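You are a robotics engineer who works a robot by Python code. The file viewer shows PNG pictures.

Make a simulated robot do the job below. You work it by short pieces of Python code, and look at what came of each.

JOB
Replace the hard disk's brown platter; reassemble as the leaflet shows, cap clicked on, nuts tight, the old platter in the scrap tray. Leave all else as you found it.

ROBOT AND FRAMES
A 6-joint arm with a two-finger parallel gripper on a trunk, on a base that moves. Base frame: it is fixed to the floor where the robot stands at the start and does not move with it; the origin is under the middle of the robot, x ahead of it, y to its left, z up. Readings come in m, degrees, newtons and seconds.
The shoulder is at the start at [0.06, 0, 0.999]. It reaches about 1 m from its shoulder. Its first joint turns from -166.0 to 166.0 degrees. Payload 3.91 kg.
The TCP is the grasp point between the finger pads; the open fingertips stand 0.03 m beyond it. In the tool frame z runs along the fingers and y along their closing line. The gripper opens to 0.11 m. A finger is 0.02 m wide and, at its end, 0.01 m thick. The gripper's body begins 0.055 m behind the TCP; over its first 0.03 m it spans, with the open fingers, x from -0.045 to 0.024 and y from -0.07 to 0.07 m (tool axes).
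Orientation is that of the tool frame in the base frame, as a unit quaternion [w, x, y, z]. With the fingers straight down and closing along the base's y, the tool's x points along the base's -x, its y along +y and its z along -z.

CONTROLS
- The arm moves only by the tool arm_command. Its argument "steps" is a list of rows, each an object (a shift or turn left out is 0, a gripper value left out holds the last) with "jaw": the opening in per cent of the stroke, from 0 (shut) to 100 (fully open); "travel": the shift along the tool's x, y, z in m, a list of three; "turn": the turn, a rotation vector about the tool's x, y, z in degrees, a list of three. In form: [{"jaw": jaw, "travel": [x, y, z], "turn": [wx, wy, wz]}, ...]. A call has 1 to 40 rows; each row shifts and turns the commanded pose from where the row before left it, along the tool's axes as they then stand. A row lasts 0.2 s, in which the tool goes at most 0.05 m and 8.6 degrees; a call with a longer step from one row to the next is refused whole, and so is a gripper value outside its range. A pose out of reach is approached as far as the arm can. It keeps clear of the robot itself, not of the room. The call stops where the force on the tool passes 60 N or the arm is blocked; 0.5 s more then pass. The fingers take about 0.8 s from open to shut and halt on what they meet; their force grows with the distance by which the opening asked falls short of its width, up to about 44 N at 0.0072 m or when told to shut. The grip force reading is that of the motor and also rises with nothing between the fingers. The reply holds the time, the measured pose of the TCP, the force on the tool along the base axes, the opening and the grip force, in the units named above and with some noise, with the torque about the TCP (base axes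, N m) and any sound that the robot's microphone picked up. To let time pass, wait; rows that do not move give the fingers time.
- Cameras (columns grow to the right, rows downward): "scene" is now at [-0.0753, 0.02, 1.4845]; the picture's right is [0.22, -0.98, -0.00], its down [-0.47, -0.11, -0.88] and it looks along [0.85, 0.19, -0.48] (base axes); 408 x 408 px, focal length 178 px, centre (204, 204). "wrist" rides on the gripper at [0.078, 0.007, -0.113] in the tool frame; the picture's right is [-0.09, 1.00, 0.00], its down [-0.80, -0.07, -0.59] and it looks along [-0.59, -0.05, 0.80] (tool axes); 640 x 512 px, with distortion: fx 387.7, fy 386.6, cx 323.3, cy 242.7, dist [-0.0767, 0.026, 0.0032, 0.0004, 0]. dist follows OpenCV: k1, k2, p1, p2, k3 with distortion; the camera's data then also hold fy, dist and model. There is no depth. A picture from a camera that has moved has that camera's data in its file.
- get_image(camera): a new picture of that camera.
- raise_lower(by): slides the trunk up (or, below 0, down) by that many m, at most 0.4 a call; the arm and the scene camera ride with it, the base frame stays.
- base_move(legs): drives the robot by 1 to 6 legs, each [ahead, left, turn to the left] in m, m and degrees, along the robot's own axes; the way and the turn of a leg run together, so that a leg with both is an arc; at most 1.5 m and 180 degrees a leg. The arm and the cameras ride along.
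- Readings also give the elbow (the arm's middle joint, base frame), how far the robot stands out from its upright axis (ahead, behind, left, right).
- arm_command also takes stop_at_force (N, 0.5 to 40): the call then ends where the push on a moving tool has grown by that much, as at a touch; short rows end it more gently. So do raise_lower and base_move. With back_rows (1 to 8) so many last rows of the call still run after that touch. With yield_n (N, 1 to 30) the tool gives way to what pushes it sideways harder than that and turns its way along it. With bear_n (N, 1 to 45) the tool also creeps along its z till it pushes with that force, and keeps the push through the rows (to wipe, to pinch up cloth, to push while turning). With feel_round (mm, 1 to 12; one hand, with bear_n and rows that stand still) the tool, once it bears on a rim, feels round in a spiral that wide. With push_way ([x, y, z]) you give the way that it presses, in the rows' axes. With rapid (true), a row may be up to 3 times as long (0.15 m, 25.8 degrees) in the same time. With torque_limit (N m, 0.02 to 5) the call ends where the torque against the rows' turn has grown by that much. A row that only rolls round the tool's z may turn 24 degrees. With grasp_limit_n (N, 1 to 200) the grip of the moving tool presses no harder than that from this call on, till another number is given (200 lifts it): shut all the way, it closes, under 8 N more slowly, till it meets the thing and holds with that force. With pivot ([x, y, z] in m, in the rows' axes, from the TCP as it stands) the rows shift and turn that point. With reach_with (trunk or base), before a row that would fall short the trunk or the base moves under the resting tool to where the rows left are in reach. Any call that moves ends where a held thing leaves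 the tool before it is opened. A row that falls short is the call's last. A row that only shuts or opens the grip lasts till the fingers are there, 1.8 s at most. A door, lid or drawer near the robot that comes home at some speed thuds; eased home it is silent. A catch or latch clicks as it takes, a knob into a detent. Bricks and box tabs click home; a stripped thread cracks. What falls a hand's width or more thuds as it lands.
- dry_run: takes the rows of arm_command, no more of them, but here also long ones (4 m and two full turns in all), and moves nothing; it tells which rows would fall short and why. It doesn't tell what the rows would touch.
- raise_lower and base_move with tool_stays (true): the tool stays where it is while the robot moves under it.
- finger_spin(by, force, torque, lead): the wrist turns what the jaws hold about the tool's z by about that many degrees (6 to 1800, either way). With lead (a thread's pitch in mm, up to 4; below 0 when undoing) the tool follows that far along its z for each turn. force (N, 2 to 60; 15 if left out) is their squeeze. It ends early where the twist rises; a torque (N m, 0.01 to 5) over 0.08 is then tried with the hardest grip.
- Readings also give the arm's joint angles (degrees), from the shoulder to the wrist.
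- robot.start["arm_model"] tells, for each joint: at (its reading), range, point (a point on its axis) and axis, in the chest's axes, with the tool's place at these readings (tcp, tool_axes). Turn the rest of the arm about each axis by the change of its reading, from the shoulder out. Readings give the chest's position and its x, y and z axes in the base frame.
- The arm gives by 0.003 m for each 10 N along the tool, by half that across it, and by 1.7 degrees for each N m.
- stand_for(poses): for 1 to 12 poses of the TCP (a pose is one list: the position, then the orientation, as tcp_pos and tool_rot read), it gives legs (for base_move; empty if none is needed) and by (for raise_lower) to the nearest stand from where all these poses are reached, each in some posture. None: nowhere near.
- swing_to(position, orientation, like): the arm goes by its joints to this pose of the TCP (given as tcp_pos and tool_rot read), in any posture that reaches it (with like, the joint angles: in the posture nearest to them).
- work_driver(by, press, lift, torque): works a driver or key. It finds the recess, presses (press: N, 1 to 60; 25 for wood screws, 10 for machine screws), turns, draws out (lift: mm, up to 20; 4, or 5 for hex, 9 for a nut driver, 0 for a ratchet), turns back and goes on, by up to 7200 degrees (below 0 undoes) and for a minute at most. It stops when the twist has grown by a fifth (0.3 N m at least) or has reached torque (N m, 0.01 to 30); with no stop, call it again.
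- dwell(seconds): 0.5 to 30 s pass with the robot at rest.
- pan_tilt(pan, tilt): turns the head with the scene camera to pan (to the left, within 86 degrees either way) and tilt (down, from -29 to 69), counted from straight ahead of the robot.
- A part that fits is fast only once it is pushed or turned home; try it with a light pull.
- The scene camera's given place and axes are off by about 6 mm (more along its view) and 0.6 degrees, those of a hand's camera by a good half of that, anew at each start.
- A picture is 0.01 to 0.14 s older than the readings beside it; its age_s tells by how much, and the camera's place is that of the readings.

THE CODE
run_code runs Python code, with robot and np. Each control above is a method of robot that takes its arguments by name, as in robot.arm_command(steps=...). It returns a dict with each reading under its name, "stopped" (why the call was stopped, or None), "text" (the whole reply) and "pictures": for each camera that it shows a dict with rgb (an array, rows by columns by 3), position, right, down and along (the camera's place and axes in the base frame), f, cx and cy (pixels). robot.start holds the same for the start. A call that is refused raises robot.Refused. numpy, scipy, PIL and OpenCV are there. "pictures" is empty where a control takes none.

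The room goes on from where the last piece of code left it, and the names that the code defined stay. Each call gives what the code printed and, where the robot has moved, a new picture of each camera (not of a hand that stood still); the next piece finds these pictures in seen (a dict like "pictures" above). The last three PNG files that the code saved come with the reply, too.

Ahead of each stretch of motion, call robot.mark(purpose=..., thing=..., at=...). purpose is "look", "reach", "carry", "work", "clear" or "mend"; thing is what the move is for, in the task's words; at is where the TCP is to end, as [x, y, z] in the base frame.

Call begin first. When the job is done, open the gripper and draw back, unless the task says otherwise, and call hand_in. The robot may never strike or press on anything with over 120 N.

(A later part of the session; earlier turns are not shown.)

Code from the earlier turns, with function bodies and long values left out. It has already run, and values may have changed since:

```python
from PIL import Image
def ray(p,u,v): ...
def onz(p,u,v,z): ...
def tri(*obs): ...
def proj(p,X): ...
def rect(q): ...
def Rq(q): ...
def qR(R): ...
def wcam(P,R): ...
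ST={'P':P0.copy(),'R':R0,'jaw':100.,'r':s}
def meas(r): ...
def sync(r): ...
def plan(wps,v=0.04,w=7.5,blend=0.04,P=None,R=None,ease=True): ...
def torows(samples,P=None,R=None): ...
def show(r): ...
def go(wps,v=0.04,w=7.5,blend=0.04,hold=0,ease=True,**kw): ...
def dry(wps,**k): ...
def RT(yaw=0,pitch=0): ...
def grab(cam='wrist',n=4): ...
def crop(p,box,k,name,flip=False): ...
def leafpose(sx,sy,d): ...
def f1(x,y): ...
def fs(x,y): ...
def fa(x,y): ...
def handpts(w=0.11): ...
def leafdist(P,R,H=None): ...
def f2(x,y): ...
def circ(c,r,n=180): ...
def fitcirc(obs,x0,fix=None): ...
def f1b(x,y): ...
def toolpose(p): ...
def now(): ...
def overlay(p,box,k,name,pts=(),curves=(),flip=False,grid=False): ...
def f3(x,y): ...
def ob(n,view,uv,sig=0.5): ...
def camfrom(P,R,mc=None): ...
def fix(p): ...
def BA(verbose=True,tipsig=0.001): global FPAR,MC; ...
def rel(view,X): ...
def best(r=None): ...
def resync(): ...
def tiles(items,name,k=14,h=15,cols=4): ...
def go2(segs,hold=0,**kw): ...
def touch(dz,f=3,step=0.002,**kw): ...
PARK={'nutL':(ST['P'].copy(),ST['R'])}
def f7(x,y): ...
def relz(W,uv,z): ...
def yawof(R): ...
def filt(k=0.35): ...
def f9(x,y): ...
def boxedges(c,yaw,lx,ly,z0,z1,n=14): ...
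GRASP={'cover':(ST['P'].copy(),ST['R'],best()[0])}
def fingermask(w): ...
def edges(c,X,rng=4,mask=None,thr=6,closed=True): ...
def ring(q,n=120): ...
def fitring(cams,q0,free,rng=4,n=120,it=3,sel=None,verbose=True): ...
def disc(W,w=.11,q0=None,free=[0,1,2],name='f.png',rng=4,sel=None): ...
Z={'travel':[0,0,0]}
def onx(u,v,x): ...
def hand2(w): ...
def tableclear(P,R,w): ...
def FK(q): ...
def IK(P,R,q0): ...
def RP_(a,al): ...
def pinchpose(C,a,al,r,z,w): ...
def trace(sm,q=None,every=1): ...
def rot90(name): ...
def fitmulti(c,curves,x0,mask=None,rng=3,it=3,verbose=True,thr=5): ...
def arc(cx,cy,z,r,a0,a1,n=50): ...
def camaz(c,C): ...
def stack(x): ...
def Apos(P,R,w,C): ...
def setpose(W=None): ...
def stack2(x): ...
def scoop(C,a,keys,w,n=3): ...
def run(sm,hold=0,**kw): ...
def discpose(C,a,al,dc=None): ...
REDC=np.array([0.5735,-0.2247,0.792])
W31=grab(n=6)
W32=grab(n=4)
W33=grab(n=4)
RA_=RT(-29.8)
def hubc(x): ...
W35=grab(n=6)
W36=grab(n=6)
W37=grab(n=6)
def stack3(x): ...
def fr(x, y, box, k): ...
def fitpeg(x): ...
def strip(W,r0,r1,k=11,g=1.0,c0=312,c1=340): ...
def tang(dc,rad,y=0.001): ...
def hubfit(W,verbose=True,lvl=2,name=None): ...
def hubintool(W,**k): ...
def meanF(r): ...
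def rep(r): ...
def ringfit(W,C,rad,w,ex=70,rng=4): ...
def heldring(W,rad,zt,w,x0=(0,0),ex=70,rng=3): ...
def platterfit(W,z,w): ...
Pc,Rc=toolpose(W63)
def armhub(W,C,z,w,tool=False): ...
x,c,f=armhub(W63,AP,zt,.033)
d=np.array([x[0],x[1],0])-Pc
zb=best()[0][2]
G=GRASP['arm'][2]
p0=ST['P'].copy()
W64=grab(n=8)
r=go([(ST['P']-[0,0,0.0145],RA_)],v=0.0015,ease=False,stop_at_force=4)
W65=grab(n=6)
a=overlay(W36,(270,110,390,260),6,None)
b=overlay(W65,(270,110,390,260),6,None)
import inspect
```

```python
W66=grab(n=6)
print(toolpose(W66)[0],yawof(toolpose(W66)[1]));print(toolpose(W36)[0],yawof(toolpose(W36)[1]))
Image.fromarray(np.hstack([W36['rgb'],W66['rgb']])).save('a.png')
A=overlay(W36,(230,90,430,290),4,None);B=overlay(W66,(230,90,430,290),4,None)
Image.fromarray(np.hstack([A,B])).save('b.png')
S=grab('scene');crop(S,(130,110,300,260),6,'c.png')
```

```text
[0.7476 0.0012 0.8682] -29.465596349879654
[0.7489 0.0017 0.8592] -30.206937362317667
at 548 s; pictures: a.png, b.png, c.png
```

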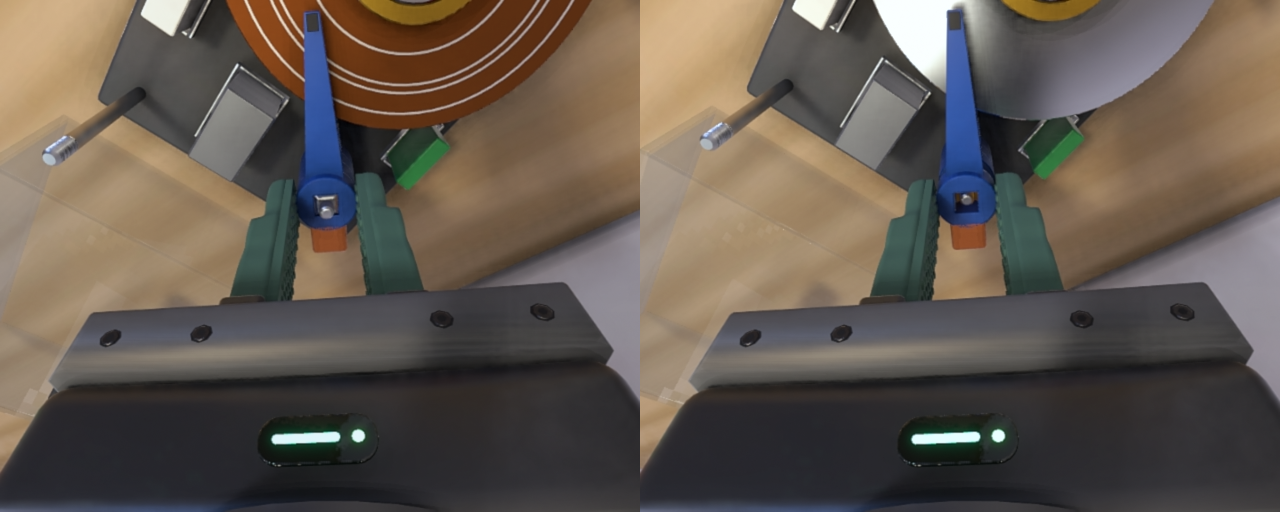

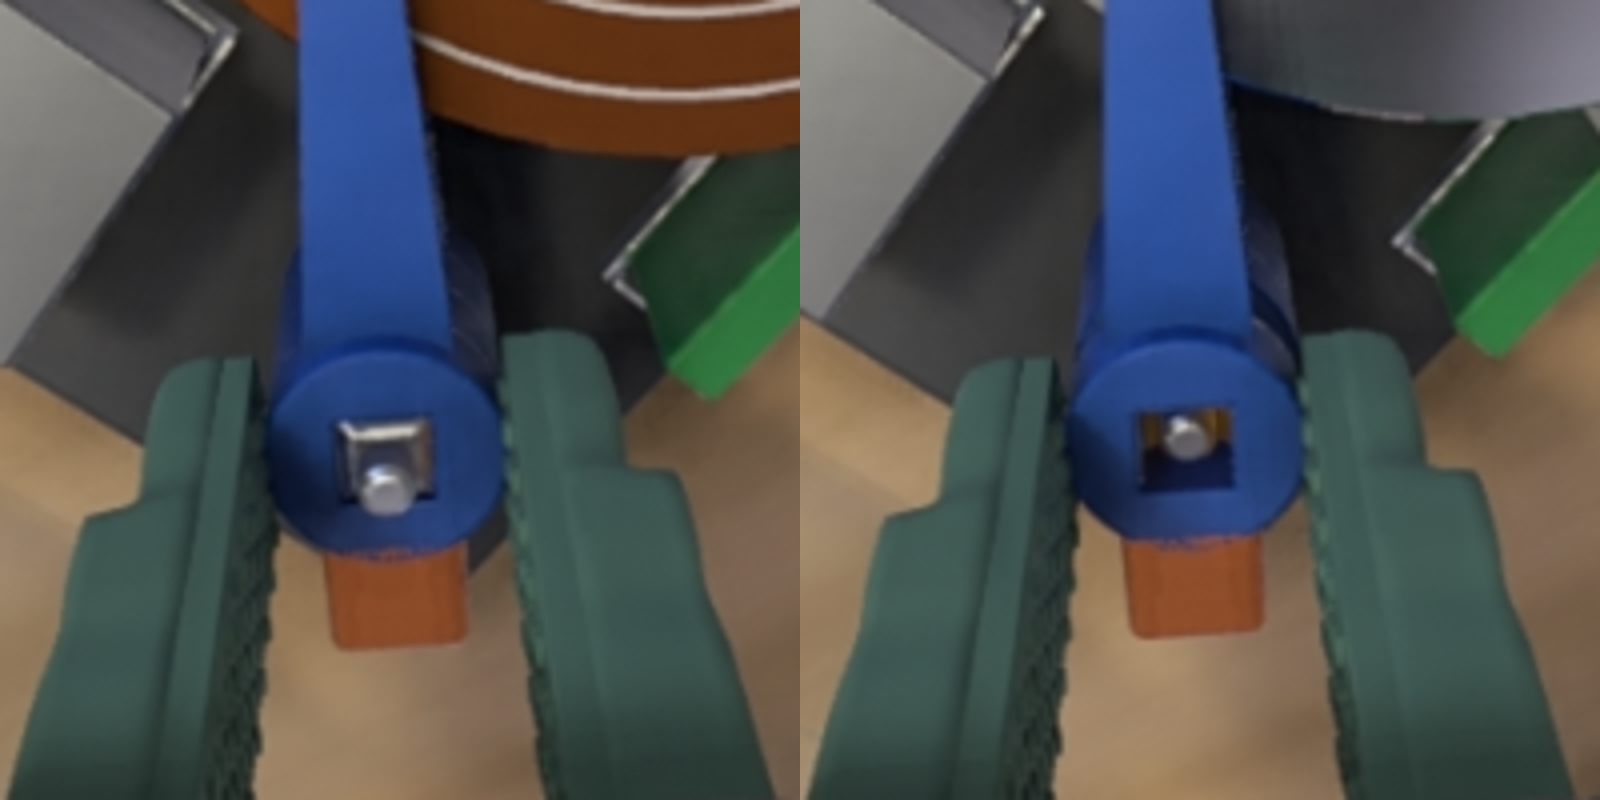

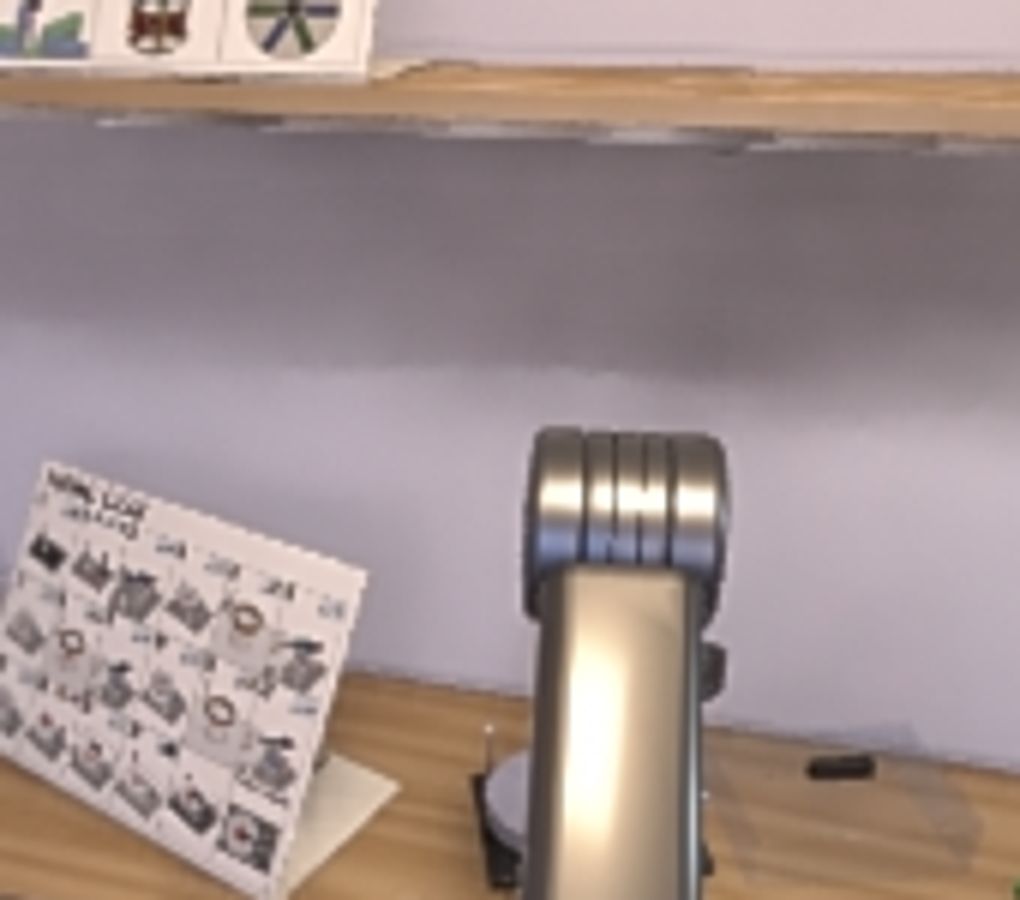

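```python
robot.mark(purpose="carry",thing="top head arm",at=[0.748,0.001,0.8615])
r=run([(ST['P']-[0,0,0.001],ST['R'],0)],hold=5)
F=meanF(r);print(F, ST['R'].inv().apply(F))
W67=grab(n=4);print(toolpose(W67)[0],yawof(toolpose(W67)[1]))
A=overlay(W66,(270,130,390,260),6,None);B=overlay(W67,(270,130,390,260),6,None)
Image.fromarray(np.hstack([A,B])).save('b.png')
```

```text
t 549.3 tcp [0.7481, 0.0014, 0.868] rot [0.0, 0.256, 0.967, 0.003] F [1.0, 2.8, 0.6] T [0.09, -0.04, 0.0] w 0.0246 gf 26.4 j [-5.4, 62.7, 0.0, 46.4, 0.3, 70.6, 34.9] stopped None
   > mean force: [1.03, 2.14, 0.4]
   > joints allow a turn about the tool's z of: [130.0, -200.0]
   err mm [-0.3 -0.3  0.2] deg [ 0.1107 -0.0293  0.    ]
[1.03 2.14 0.4 ] [ 0.1642  2.3708 -0.3907]
[0.7472 0.     0.8672] -29.585405982322463
at 549 s; pictures: scene, wrist, b.png
```

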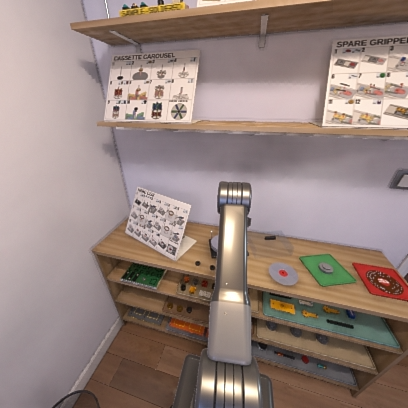

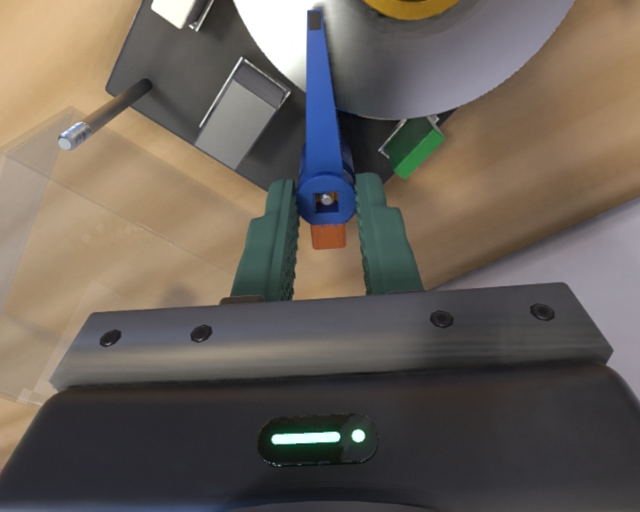

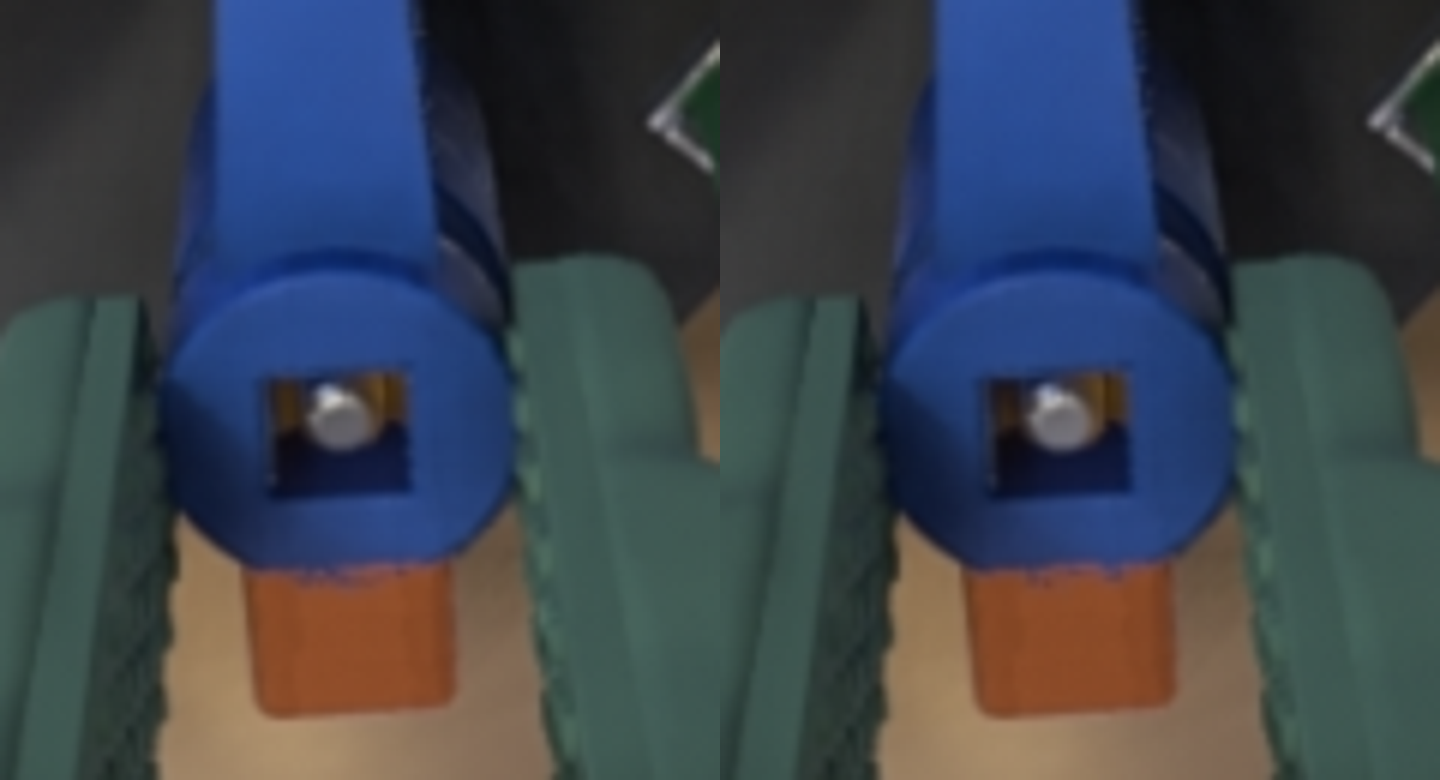

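```python
dy=ST['R'].apply([0,0.0005,0]);P0=ST['P'].copy()
sm=[(P0+dy-[0,0,0.0008],ST['R'],0)]+[(P0+dy-[0,0,0.0008+0.0015*i],ST['R'],0) for i in range(1,6)]
r=run(sm,stop_at_force=5)
W68=grab(n=4);print(toolpose(W68)[0],yawof(toolpose(W68)[1]))
A=overlay(W36,(270,130,390,260),6,None);B=overlay(W68,(270,130,390,260),6,None)
Image.fromarray(np.hstack([A,B])).save('b.png')
```

```text
t 550.8 tcp [0.7482, 0.0014, 0.8616] rot [0.0, 0.256, 0.967, 0.002] F [-0.4, 0.2, 0.2] T [0.03, -0.01, 0.0] w 0.0246 gf 25.6 j [-5.5, 63.3, 0.0, 46.6, 0.2, 69.9, 35.0] stopped None
   > joints allow a turn about the tool's z of: [130.0, -200.0]
   err mm [-0.4474 -0.7345  2.0981] deg [0. 0. 0.]
[0.7488 0.0003 0.8611] -29.49236528651837
at 551 s; pictures: scene, wrist, b.png
```

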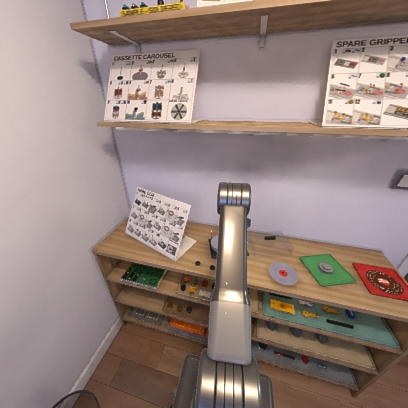

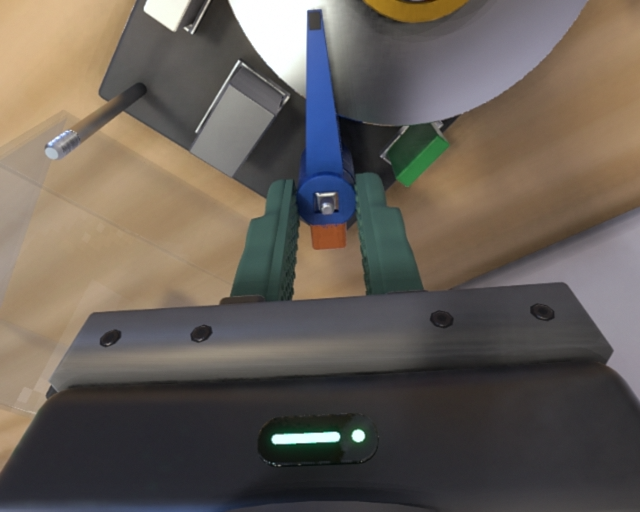

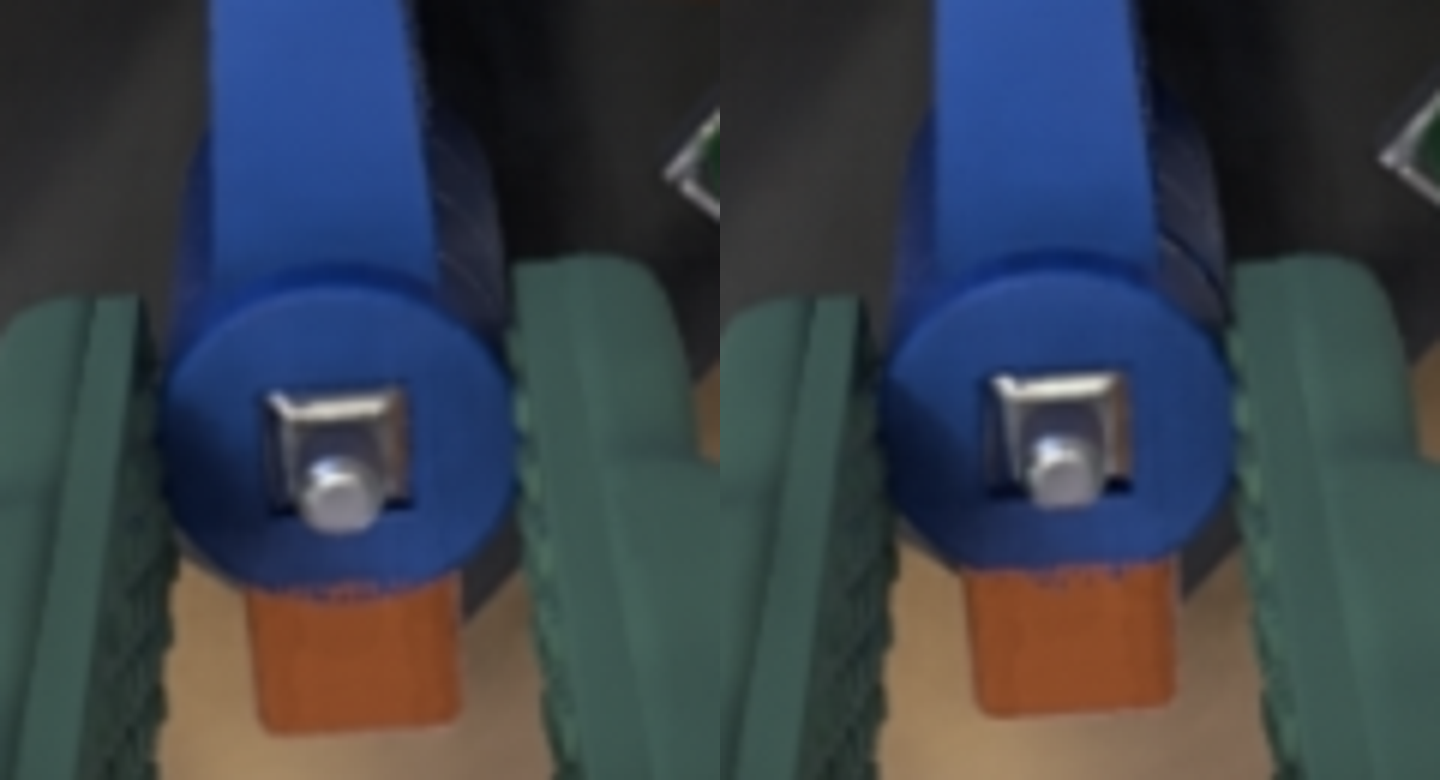

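```python
P0=ST['P'].copy()
r=run([(P0-[0,0,0.0008*i],ST['R'],0) for i in (1,2,3)],hold=3,stop_at_force=3)
print(meanF(r))
W69=grab(n=4);print(toolpose(W69)[0],yawof(toolpose(W69)[1]))
A=overlay(W36,(270,130,390,260),6,None);B=overlay(W69,(270,130,390,260),6,None)
Image.fromarray(np.hstack([A,B])).save('b.png')
```

```text
t 552.0 tcp [0.7482, 0.0014, 0.8614] rot [0.0, 0.256, 0.967, 0.002] F [1.0, 0.6, -0.2] T [0.0, -0.03, -0.02] w 0.0246 gf 26.4 j [-5.5, 63.3, 0.0, 46.6, 0.2, 69.9, 35.0] stopped stopped in row 3: the force on the tool changed by as much as was asked; the commanded pose now lies on the row's line, as far along as the tool got
   > joints allow a turn about the tool's z of: [130.0, -200.0]
   > stopped in row 3: the force on the tool changed by as much as was asked; the commanded pose now lies on the row's line, as far along as the tool got
   err mm [-0.4474 -0.7345  4.2981] deg [0. 0. 0.]
[ 1.   0.6 -0.2]
[0.7487 0.0003 0.8609] -29.489874805723954
at 552 s; pictures: scene, wrist, b.png
```

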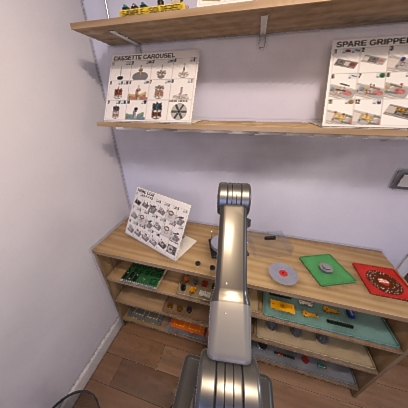

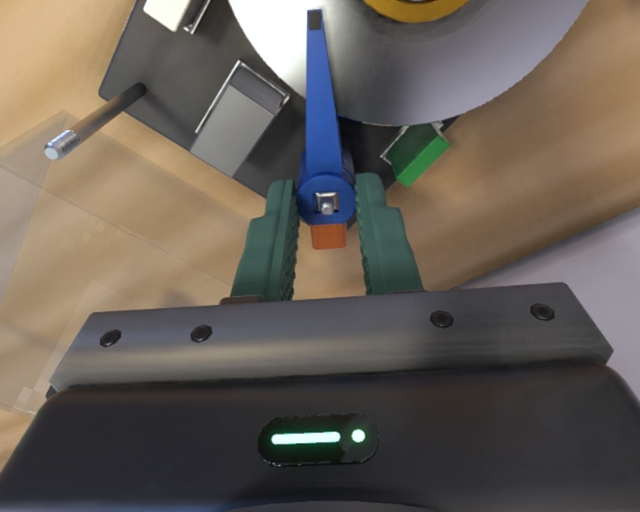

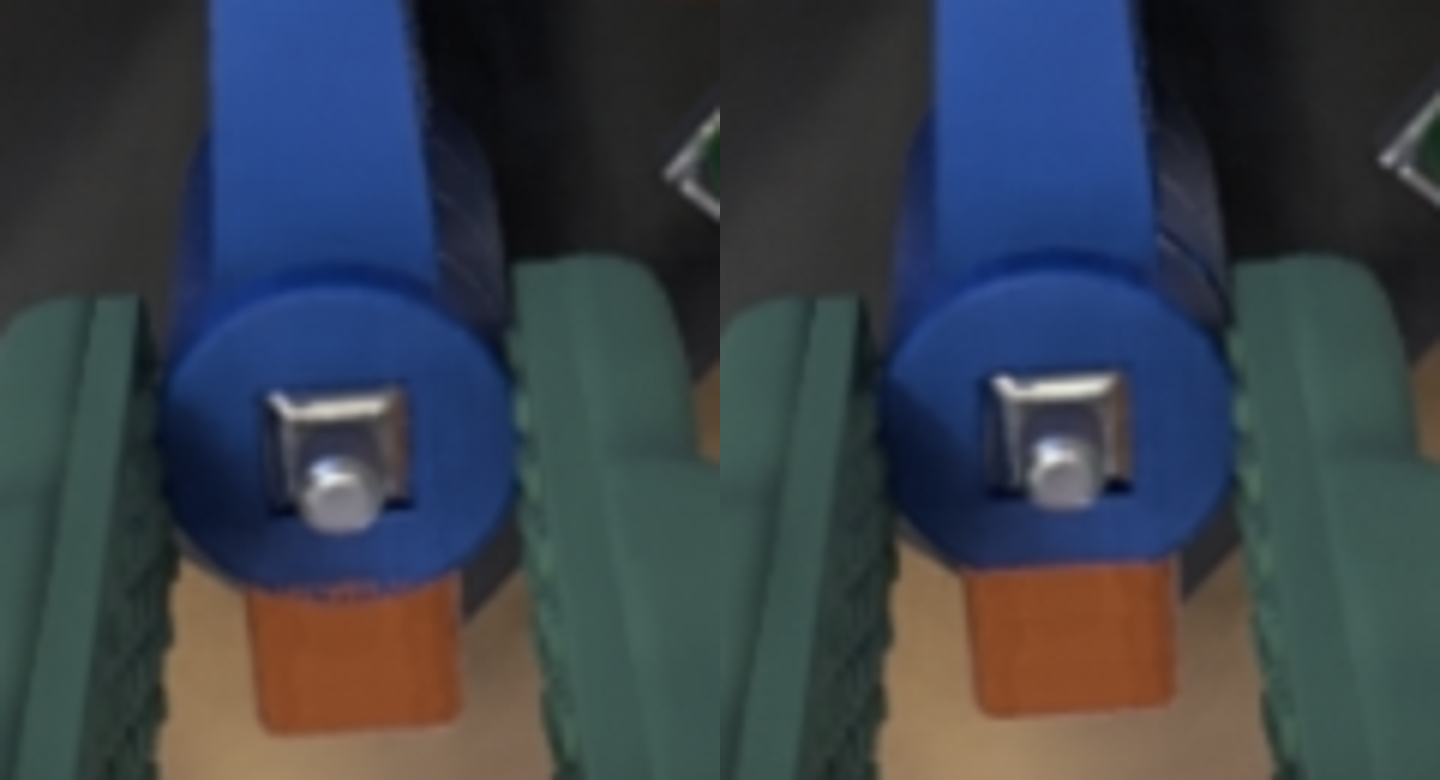

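```python
import linecache
keys=[k for k in linecache.cache if not k.startswith('/usr') and 'site-packages' not in k]
print(keys[:100])
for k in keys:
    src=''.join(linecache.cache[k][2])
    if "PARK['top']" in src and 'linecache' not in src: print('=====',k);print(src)
```

```text
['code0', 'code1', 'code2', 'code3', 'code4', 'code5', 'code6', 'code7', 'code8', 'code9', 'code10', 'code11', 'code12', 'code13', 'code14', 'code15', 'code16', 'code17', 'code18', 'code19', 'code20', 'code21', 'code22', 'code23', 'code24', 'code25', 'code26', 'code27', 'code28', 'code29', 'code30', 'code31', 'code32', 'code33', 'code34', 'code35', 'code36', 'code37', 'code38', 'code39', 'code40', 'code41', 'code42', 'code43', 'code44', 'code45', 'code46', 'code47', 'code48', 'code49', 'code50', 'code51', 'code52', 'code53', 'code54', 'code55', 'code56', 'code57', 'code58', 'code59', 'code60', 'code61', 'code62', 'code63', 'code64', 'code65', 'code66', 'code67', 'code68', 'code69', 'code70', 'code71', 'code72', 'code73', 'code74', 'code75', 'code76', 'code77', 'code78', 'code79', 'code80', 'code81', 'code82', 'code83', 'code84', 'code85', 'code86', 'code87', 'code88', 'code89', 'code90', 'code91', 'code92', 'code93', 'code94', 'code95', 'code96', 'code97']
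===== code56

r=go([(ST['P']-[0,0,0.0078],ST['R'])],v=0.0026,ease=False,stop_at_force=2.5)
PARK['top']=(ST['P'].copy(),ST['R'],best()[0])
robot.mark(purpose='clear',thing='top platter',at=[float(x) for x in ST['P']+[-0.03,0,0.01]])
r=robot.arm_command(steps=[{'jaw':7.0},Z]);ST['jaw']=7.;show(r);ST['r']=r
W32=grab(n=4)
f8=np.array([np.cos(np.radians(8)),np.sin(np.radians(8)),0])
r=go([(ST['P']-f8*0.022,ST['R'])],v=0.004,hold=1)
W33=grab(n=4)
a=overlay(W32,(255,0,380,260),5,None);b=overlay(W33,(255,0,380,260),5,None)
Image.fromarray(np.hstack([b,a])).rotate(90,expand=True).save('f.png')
at 552 s; pictures: none, as the robot has not moved
```

```python
import re
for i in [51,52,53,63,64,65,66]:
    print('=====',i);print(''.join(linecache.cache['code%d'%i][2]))
a=overlay(W32,(235,0,400,280),4,None);b=overlay(W33,(235,0,400,280),4,None)
Image.fromarray(np.hstack([b,a])).rotate(90,expand=True).save('f.png')
for W in (W31,W32,W33):
    P,R=toolpose(W);print(P,Apos(P,R,.0019,REDC),Apos(P,R,.0077,REDC),tableclear(P,R,.0077))
```

```text
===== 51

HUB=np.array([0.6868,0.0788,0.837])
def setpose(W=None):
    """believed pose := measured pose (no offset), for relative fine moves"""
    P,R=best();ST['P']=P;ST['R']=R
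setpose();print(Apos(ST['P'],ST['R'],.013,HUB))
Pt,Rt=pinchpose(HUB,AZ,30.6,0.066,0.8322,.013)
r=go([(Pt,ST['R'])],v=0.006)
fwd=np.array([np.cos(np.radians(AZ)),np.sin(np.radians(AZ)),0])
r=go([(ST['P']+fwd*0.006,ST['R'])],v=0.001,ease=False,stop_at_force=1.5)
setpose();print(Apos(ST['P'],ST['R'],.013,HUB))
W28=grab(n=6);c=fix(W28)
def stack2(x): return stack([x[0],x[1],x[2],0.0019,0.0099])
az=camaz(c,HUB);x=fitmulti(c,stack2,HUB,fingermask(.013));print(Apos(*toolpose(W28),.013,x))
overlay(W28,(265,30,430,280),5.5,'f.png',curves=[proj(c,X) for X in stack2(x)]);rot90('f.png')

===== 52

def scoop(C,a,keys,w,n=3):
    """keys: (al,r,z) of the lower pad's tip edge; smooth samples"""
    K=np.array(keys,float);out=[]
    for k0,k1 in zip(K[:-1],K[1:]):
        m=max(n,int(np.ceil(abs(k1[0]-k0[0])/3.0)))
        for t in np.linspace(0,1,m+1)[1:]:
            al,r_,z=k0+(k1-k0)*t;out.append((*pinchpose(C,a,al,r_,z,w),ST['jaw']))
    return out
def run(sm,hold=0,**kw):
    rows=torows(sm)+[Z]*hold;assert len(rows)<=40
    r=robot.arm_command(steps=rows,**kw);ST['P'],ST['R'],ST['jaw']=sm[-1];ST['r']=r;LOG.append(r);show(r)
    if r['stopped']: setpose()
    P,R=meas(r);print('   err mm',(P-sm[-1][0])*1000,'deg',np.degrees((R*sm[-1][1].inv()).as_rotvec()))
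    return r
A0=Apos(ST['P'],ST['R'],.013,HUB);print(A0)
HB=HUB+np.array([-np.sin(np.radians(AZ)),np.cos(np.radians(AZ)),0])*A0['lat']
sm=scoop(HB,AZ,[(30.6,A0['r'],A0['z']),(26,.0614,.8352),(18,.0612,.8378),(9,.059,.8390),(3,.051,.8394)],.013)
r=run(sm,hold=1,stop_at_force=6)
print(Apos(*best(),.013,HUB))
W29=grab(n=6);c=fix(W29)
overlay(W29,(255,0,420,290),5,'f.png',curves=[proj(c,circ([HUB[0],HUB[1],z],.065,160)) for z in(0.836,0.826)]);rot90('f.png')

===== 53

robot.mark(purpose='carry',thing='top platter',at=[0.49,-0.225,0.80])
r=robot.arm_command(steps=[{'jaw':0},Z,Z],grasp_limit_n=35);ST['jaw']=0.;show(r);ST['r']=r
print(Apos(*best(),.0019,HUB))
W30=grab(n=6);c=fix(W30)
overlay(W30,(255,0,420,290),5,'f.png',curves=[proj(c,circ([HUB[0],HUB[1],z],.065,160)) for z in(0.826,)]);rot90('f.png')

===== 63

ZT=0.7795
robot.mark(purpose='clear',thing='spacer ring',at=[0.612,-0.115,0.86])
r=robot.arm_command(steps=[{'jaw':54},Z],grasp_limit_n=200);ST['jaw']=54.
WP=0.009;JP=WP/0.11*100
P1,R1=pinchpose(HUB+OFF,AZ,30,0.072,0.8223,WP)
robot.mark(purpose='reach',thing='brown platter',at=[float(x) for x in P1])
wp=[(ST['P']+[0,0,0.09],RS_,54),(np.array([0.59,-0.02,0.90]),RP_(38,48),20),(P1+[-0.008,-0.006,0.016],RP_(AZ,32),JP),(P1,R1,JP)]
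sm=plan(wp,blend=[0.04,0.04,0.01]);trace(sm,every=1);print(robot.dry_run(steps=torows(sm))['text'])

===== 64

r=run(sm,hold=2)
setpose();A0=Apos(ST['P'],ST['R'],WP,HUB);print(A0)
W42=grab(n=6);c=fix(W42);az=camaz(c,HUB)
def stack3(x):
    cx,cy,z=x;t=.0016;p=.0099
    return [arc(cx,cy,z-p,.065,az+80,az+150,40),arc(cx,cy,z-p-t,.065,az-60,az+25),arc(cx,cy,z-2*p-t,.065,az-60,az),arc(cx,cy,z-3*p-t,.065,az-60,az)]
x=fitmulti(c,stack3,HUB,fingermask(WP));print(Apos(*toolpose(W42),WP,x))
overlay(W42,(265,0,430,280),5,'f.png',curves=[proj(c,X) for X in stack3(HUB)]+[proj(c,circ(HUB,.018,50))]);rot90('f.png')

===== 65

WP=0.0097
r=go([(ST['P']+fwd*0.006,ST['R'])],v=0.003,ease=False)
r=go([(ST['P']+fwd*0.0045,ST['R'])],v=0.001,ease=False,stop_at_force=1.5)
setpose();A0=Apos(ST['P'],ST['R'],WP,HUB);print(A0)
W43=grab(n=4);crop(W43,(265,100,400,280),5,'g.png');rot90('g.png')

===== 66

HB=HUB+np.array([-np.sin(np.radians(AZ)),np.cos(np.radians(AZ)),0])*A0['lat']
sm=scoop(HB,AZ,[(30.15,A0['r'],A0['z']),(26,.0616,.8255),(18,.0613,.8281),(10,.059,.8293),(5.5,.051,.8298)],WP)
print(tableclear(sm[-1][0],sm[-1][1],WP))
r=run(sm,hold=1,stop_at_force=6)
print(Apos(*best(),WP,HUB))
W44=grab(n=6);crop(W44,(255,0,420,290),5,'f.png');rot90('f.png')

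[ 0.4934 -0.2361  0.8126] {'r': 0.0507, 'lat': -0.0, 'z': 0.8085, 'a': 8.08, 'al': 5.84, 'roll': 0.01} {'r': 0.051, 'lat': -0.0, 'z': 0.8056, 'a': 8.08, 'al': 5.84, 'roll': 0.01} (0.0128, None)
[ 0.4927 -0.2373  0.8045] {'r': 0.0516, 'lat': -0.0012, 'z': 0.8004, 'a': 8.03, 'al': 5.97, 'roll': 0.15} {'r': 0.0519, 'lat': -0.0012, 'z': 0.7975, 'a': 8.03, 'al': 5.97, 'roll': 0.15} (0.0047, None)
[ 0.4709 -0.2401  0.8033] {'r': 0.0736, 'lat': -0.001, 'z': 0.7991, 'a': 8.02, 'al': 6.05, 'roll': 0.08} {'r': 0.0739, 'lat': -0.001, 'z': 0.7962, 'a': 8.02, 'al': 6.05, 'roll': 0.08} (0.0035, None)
at 552 s; pictures: f.png
```

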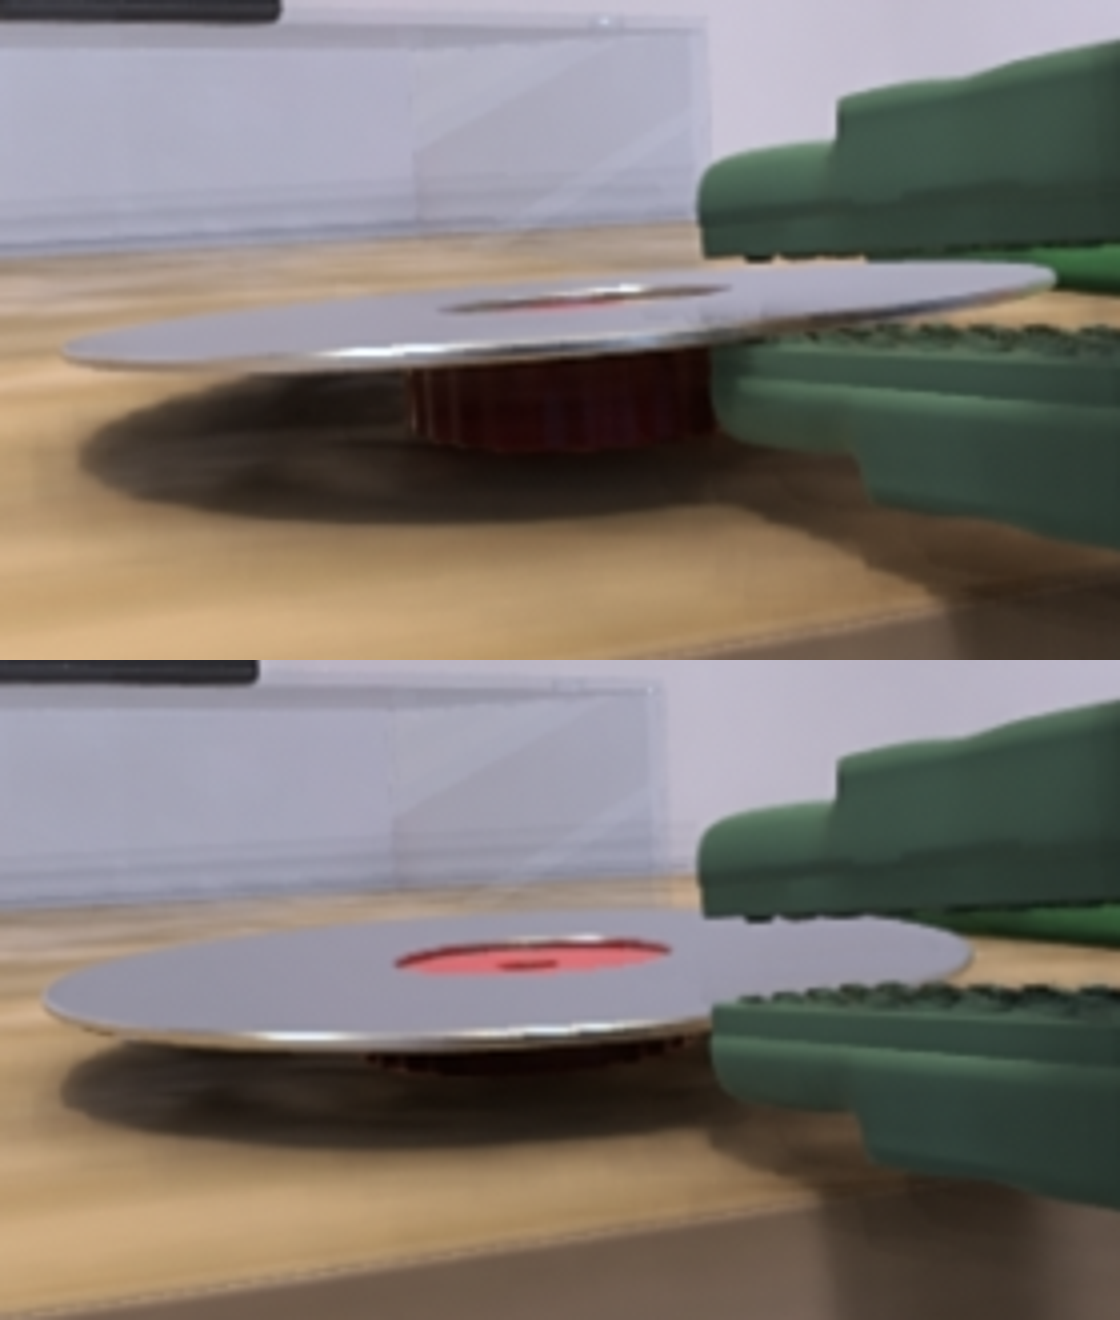

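```python
robot.mark(purpose='clear',thing='top head arm',at=[0.748,0.001,0.92])
r=robot.arm_command(steps=[{'jaw':29},Z],grasp_limit_n=200);ST['jaw']=29.;ST['r']=r;show(r)
W70=grab(n=6);print(toolpose(W70)[0],toolpose(W35)[0])
A=overlay(W35,(260,0,400,260),4.5,None);B=overlay(W70,(260,0,400,260),4.5,None)
Image.fromarray(np.hstack([A,B])).save('b.png')
```

```text
t 553.0 tcp [0.7482, 0.0013, 0.8616] rot [0.0, 0.256, 0.967, 0.002] F [0.1, 0.0, -0.2] T [0.03, -0.02, 0.0] w 0.0314 gf 0.1 j [-5.5, 63.3, 0.0, 46.5, 0.2, 70.0, 35.0] stopped None
   > mean force: [0.08, 0.04, -0.07]
   > joints allow a turn about the tool's z of: [130.0, -200.0]
[0.7487 0.0001 0.8611] [0.749  0.0017 0.859 ]
at 553 s; pictures: scene, wrist, b.png
```

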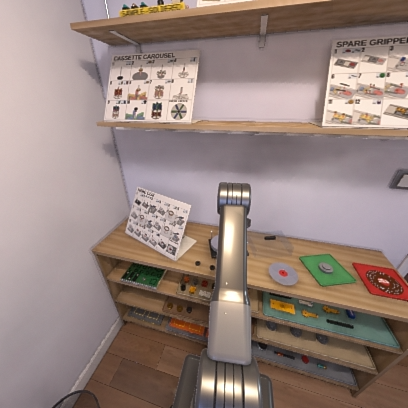

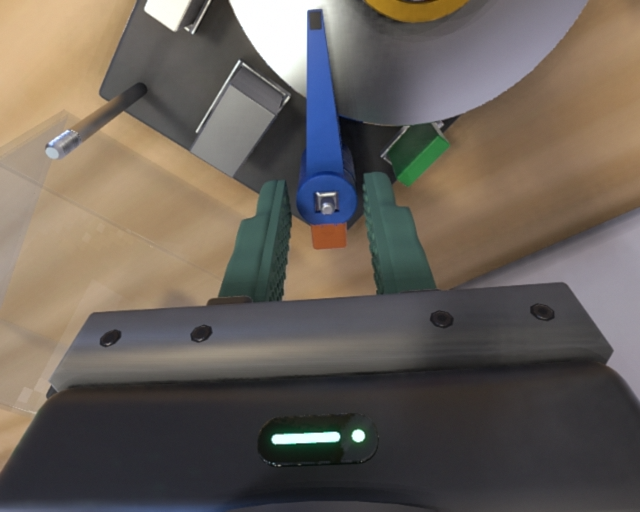

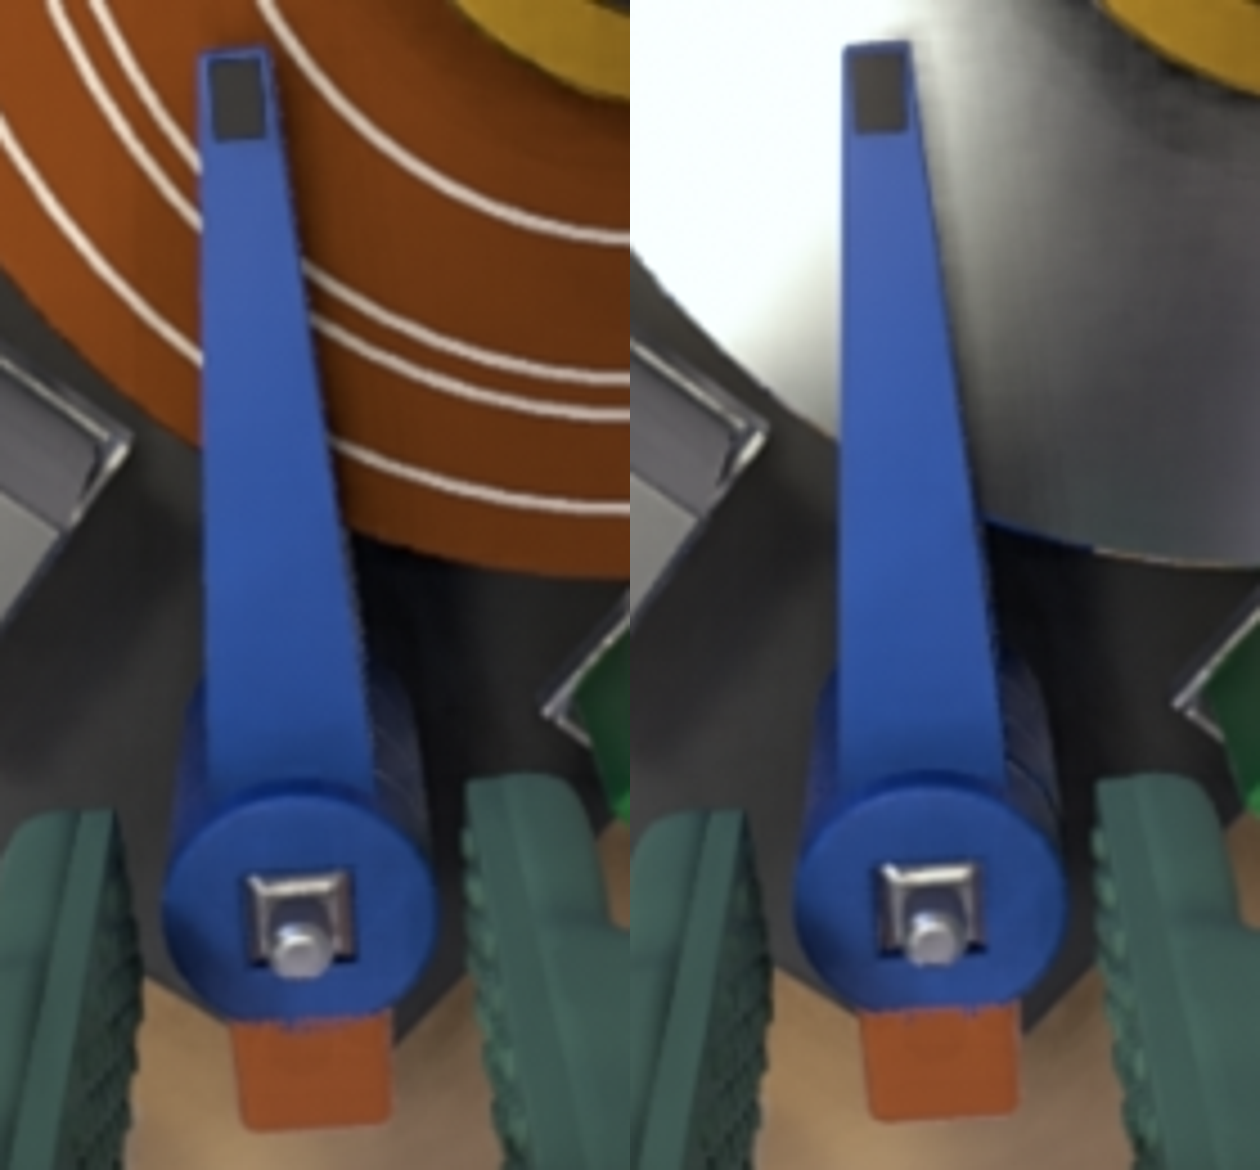

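```python
setpose()
# where the parked platter lies, from the picture taken on withdrawing
c=fix(W33);q,E=fitring([(c,fingermask(.0077))],[REDC[0],REDC[1],0.7945,0.065],[0,1,2],rng=5,sel=lambda a:abs((a-camaz(c,REDC)+180)%360-180)>50)
TOPC=np.array([REDC[0],REDC[1],0.793])
AT=8;WT=0.013;JT=WT/0.11*100
P1,R1=pinchpose(TOPC,AT,17,0.075,0.7945,WT);print(P1,tableclear(P1,R1,WT))
for k in [(17,.061,.7915),(14,.058,.7935),(10,.054,.796),(7,.051,.7975)]: print(k,tableclear(*pinchpose(TOPC,AT,*k,WT),WT))
wp=[(ST['P']+[0,0,0.07],ST['R'],29),(np.array([0.62,-0.12,0.94]),RP_(40,55),20),(P1+[-0.005,0,0.07],RP_(AT,20),JT),(P1,R1,JT)]
sm=plan(wp,blend=[0.035,0.05,0.04]);trace(sm,every=1);print(len(sm),robot.dry_run(steps=torows(sm))['text'])
print([tableclear(p,r_,j*.0011) for p,r_,j in sm])
```

```text
ring [ 0.5726 -0.2251  0.7927  0.065 ] n 70 med 0.26
[ 0.4723 -0.2389  0.8096] (0.0054, None)
(17, 0.061, 0.7915) (0.0024, None)
(14, 0.058, 0.7935) (0.0043, None)
(10, 0.054, 0.796) (0.0052, None)
(7, 0.051, 0.7975) (0.0052, None)
[-5. 62.  0. 45.  0. 73. 35.] tips [0.7564 0.0147 0.8539] [ 0.7406 -0.0131  0.8538] leaf 0.17
[-5. 59.  0. 46.  1. 74. 35.] tips [0.7518 0.0101 0.891 ] [ 0.7359 -0.017   0.8901] leaf 0.176
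[-2. 53.  0. 54.  6. 68. 33.] tips [ 0.732  -0.0097  0.905 ] [ 0.7156 -0.0343  0.9011] leaf 0.203
[ 2. 49.  0. 62. 12. 61. 31.] tips [ 0.7115 -0.0304  0.9086] [ 0.695  -0.0521  0.9019] leaf 0.23
[ 6. 45.  0. 68. 19. 55. 26.] tips [ 0.6908 -0.0513  0.9122] [ 0.6747 -0.07    0.9032] leaf 0.259
[10. 43.  0. 73. 27. 51. 20.] tips [ 0.67   -0.0725  0.9159] [ 0.6547 -0.0882  0.9051] leaf 0.291
[15. 40.  0. 78. 36. 47. 12.] tips [ 0.6489 -0.0937  0.9173] [ 0.6345 -0.1066  0.9052] leaf 0.315
[19. 39.  0. 83. 46. 44.  3.] tips [ 0.6275 -0.1147  0.9153] [ 0.6143 -0.1249  0.9022] leaf 0.338
[25. 38.  0. 88. 58. 42. -8.] tips [ 0.6063 -0.1349  0.9099] [ 0.5944 -0.1429  0.8962] leaf 0.363
[ 30.  38.   0.  92.  70.  41. -21.] tips [ 0.585  -0.1547  0.9029] [ 0.5745 -0.1608  0.889 ] leaf 0.389
[ 36.  39.   0.  97.  83.  43. -35.] tips [ 0.5634 -0.1747  0.8959] [ 0.5545 -0.179   0.8821] leaf 0.417
[ 42.  41.   0. 100.  93.  48. -47.] tips [ 0.5415 -0.1949  0.889 ] [ 0.5341 -0.1977  0.8754] leaf 0.445
[ 48.  45.   0. 104. 101.  54. -57.] tips [ 0.5194 -0.2151  0.8813] [ 0.5136 -0.2167  0.8683] leaf 0.471
[ 54.  51.   0. 105. 108.  61. -67.] tips [ 0.5016 -0.2324  0.8586] [ 0.4972 -0.2331  0.8462] leaf 0.487
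[ 55.  59.   0. 104. 111.  65. -73.] tips [ 0.5019 -0.2346  0.8218] [ 0.498  -0.2352  0.8094] leaf 0.487
[ 55.  62.   0. 103. 112.  67. -75.] tips [ 0.503  -0.2346  0.8069] [ 0.4992 -0.2351  0.7945] leaf 0.486
16 every row is in reach
[(0.0742, 0.1595), (0.1103, 0.1948), (0.1201, 0.2004), (0.1197, 0.1946), (0.12, 0.1886), (0.1209, 0.1823), (0.1201, 0.1736), (0.1163, 0.1614), (0.1095, 0.146), (0.1015, 0.1293), (0.094, 0.115), (0.0869, 0.1468), (0.0795, None), (0.0573, None), (0.0204, None), (0.0054, None)]
at 553 s; pictures: scene, wrist
```

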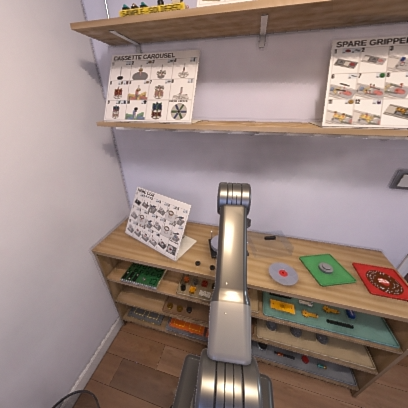

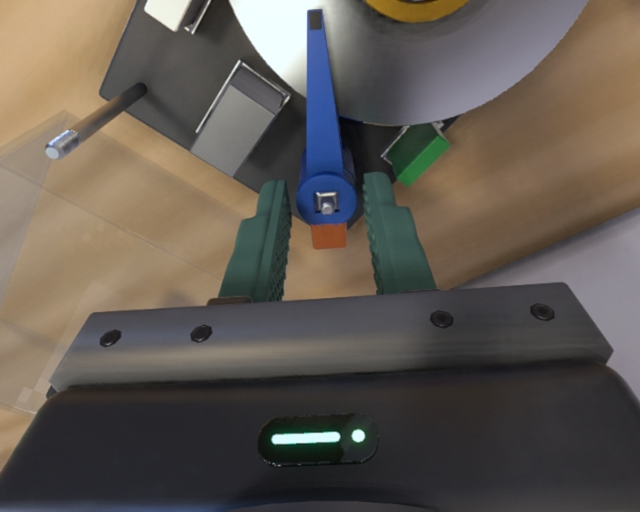

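```python
TOPC=np.array([0.573,-0.225,0.793])
P1,R1=pinchpose(TOPC,AT,17,0.075,0.7955,WT)
robot.mark(purpose='reach',thing='top platter',at=[float(x) for x in P1])
wp=[(ST['P']+[0,0,0.07],ST['R'],29),(np.array([0.62,-0.12,0.94]),RP_(40,55),20),(P1+[-0.005,0,0.07],RP_(AT,20),JT),(P1+[-0.001,0,0.012],R1,JT)]
r=go2([(wp,dict(blend=[0.035,0.05,0.04])),([(P1,R1,JT)],dict(v=0.007,ease=False))],hold=2)
setpose();WT=r['gripper_width'];print(Apos(ST['P'],ST['R'],WT,TOPC))
W71=grab(n=8);c=fix(W71)
q,E=fitring([(c,fingermask(WT))],[*TOPC,0.065],[0,1,2],rng=5,sel=lambda a:abs((a-camaz(c,TOPC)+180)%360-180)>50)
print(Apos(*toolpose(W71),WT,q))
overlay(W71,(200,0,400,290),5,'f.png',curves=[proj(c,ring(q,160))]);rot90('f.png')
```

```text
t 557.0 tcp [0.4713, -0.2382, 0.8118] rot [0.392, 0.526, 0.607, 0.449] F [0.5, -0.8, -0.2] T [0.0, 0.01, -0.04] w 0.0136 gf 0.0 j [54.9, 61.7, 0.0, 103.4, 112.3, 67.0, -75.8] stopped None
   > mean force: [0.13, 0.01, 0.07]
   > joints allow a turn about the tool's z of: [240.0, -90.0]
   err mm [-0.5231  1.0195  1.1959] deg [-0.1789 -0.1838  0.0282]
{'r': 0.0758, 'lat': 0.0004, 'z': 0.7961, 'a': 7.99, 'al': 16.83, 'roll': -0.11}
ring [ 0.5724 -0.2253  0.7933  0.065 ] n 65 med 0.19
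{'r': 0.0756, 'lat': 0.0001, 'z': 0.7957, 'a': 8.01, 'al': 16.81, 'roll': -0.02}
at 557 s; pictures: scene, wrist, f.png
```

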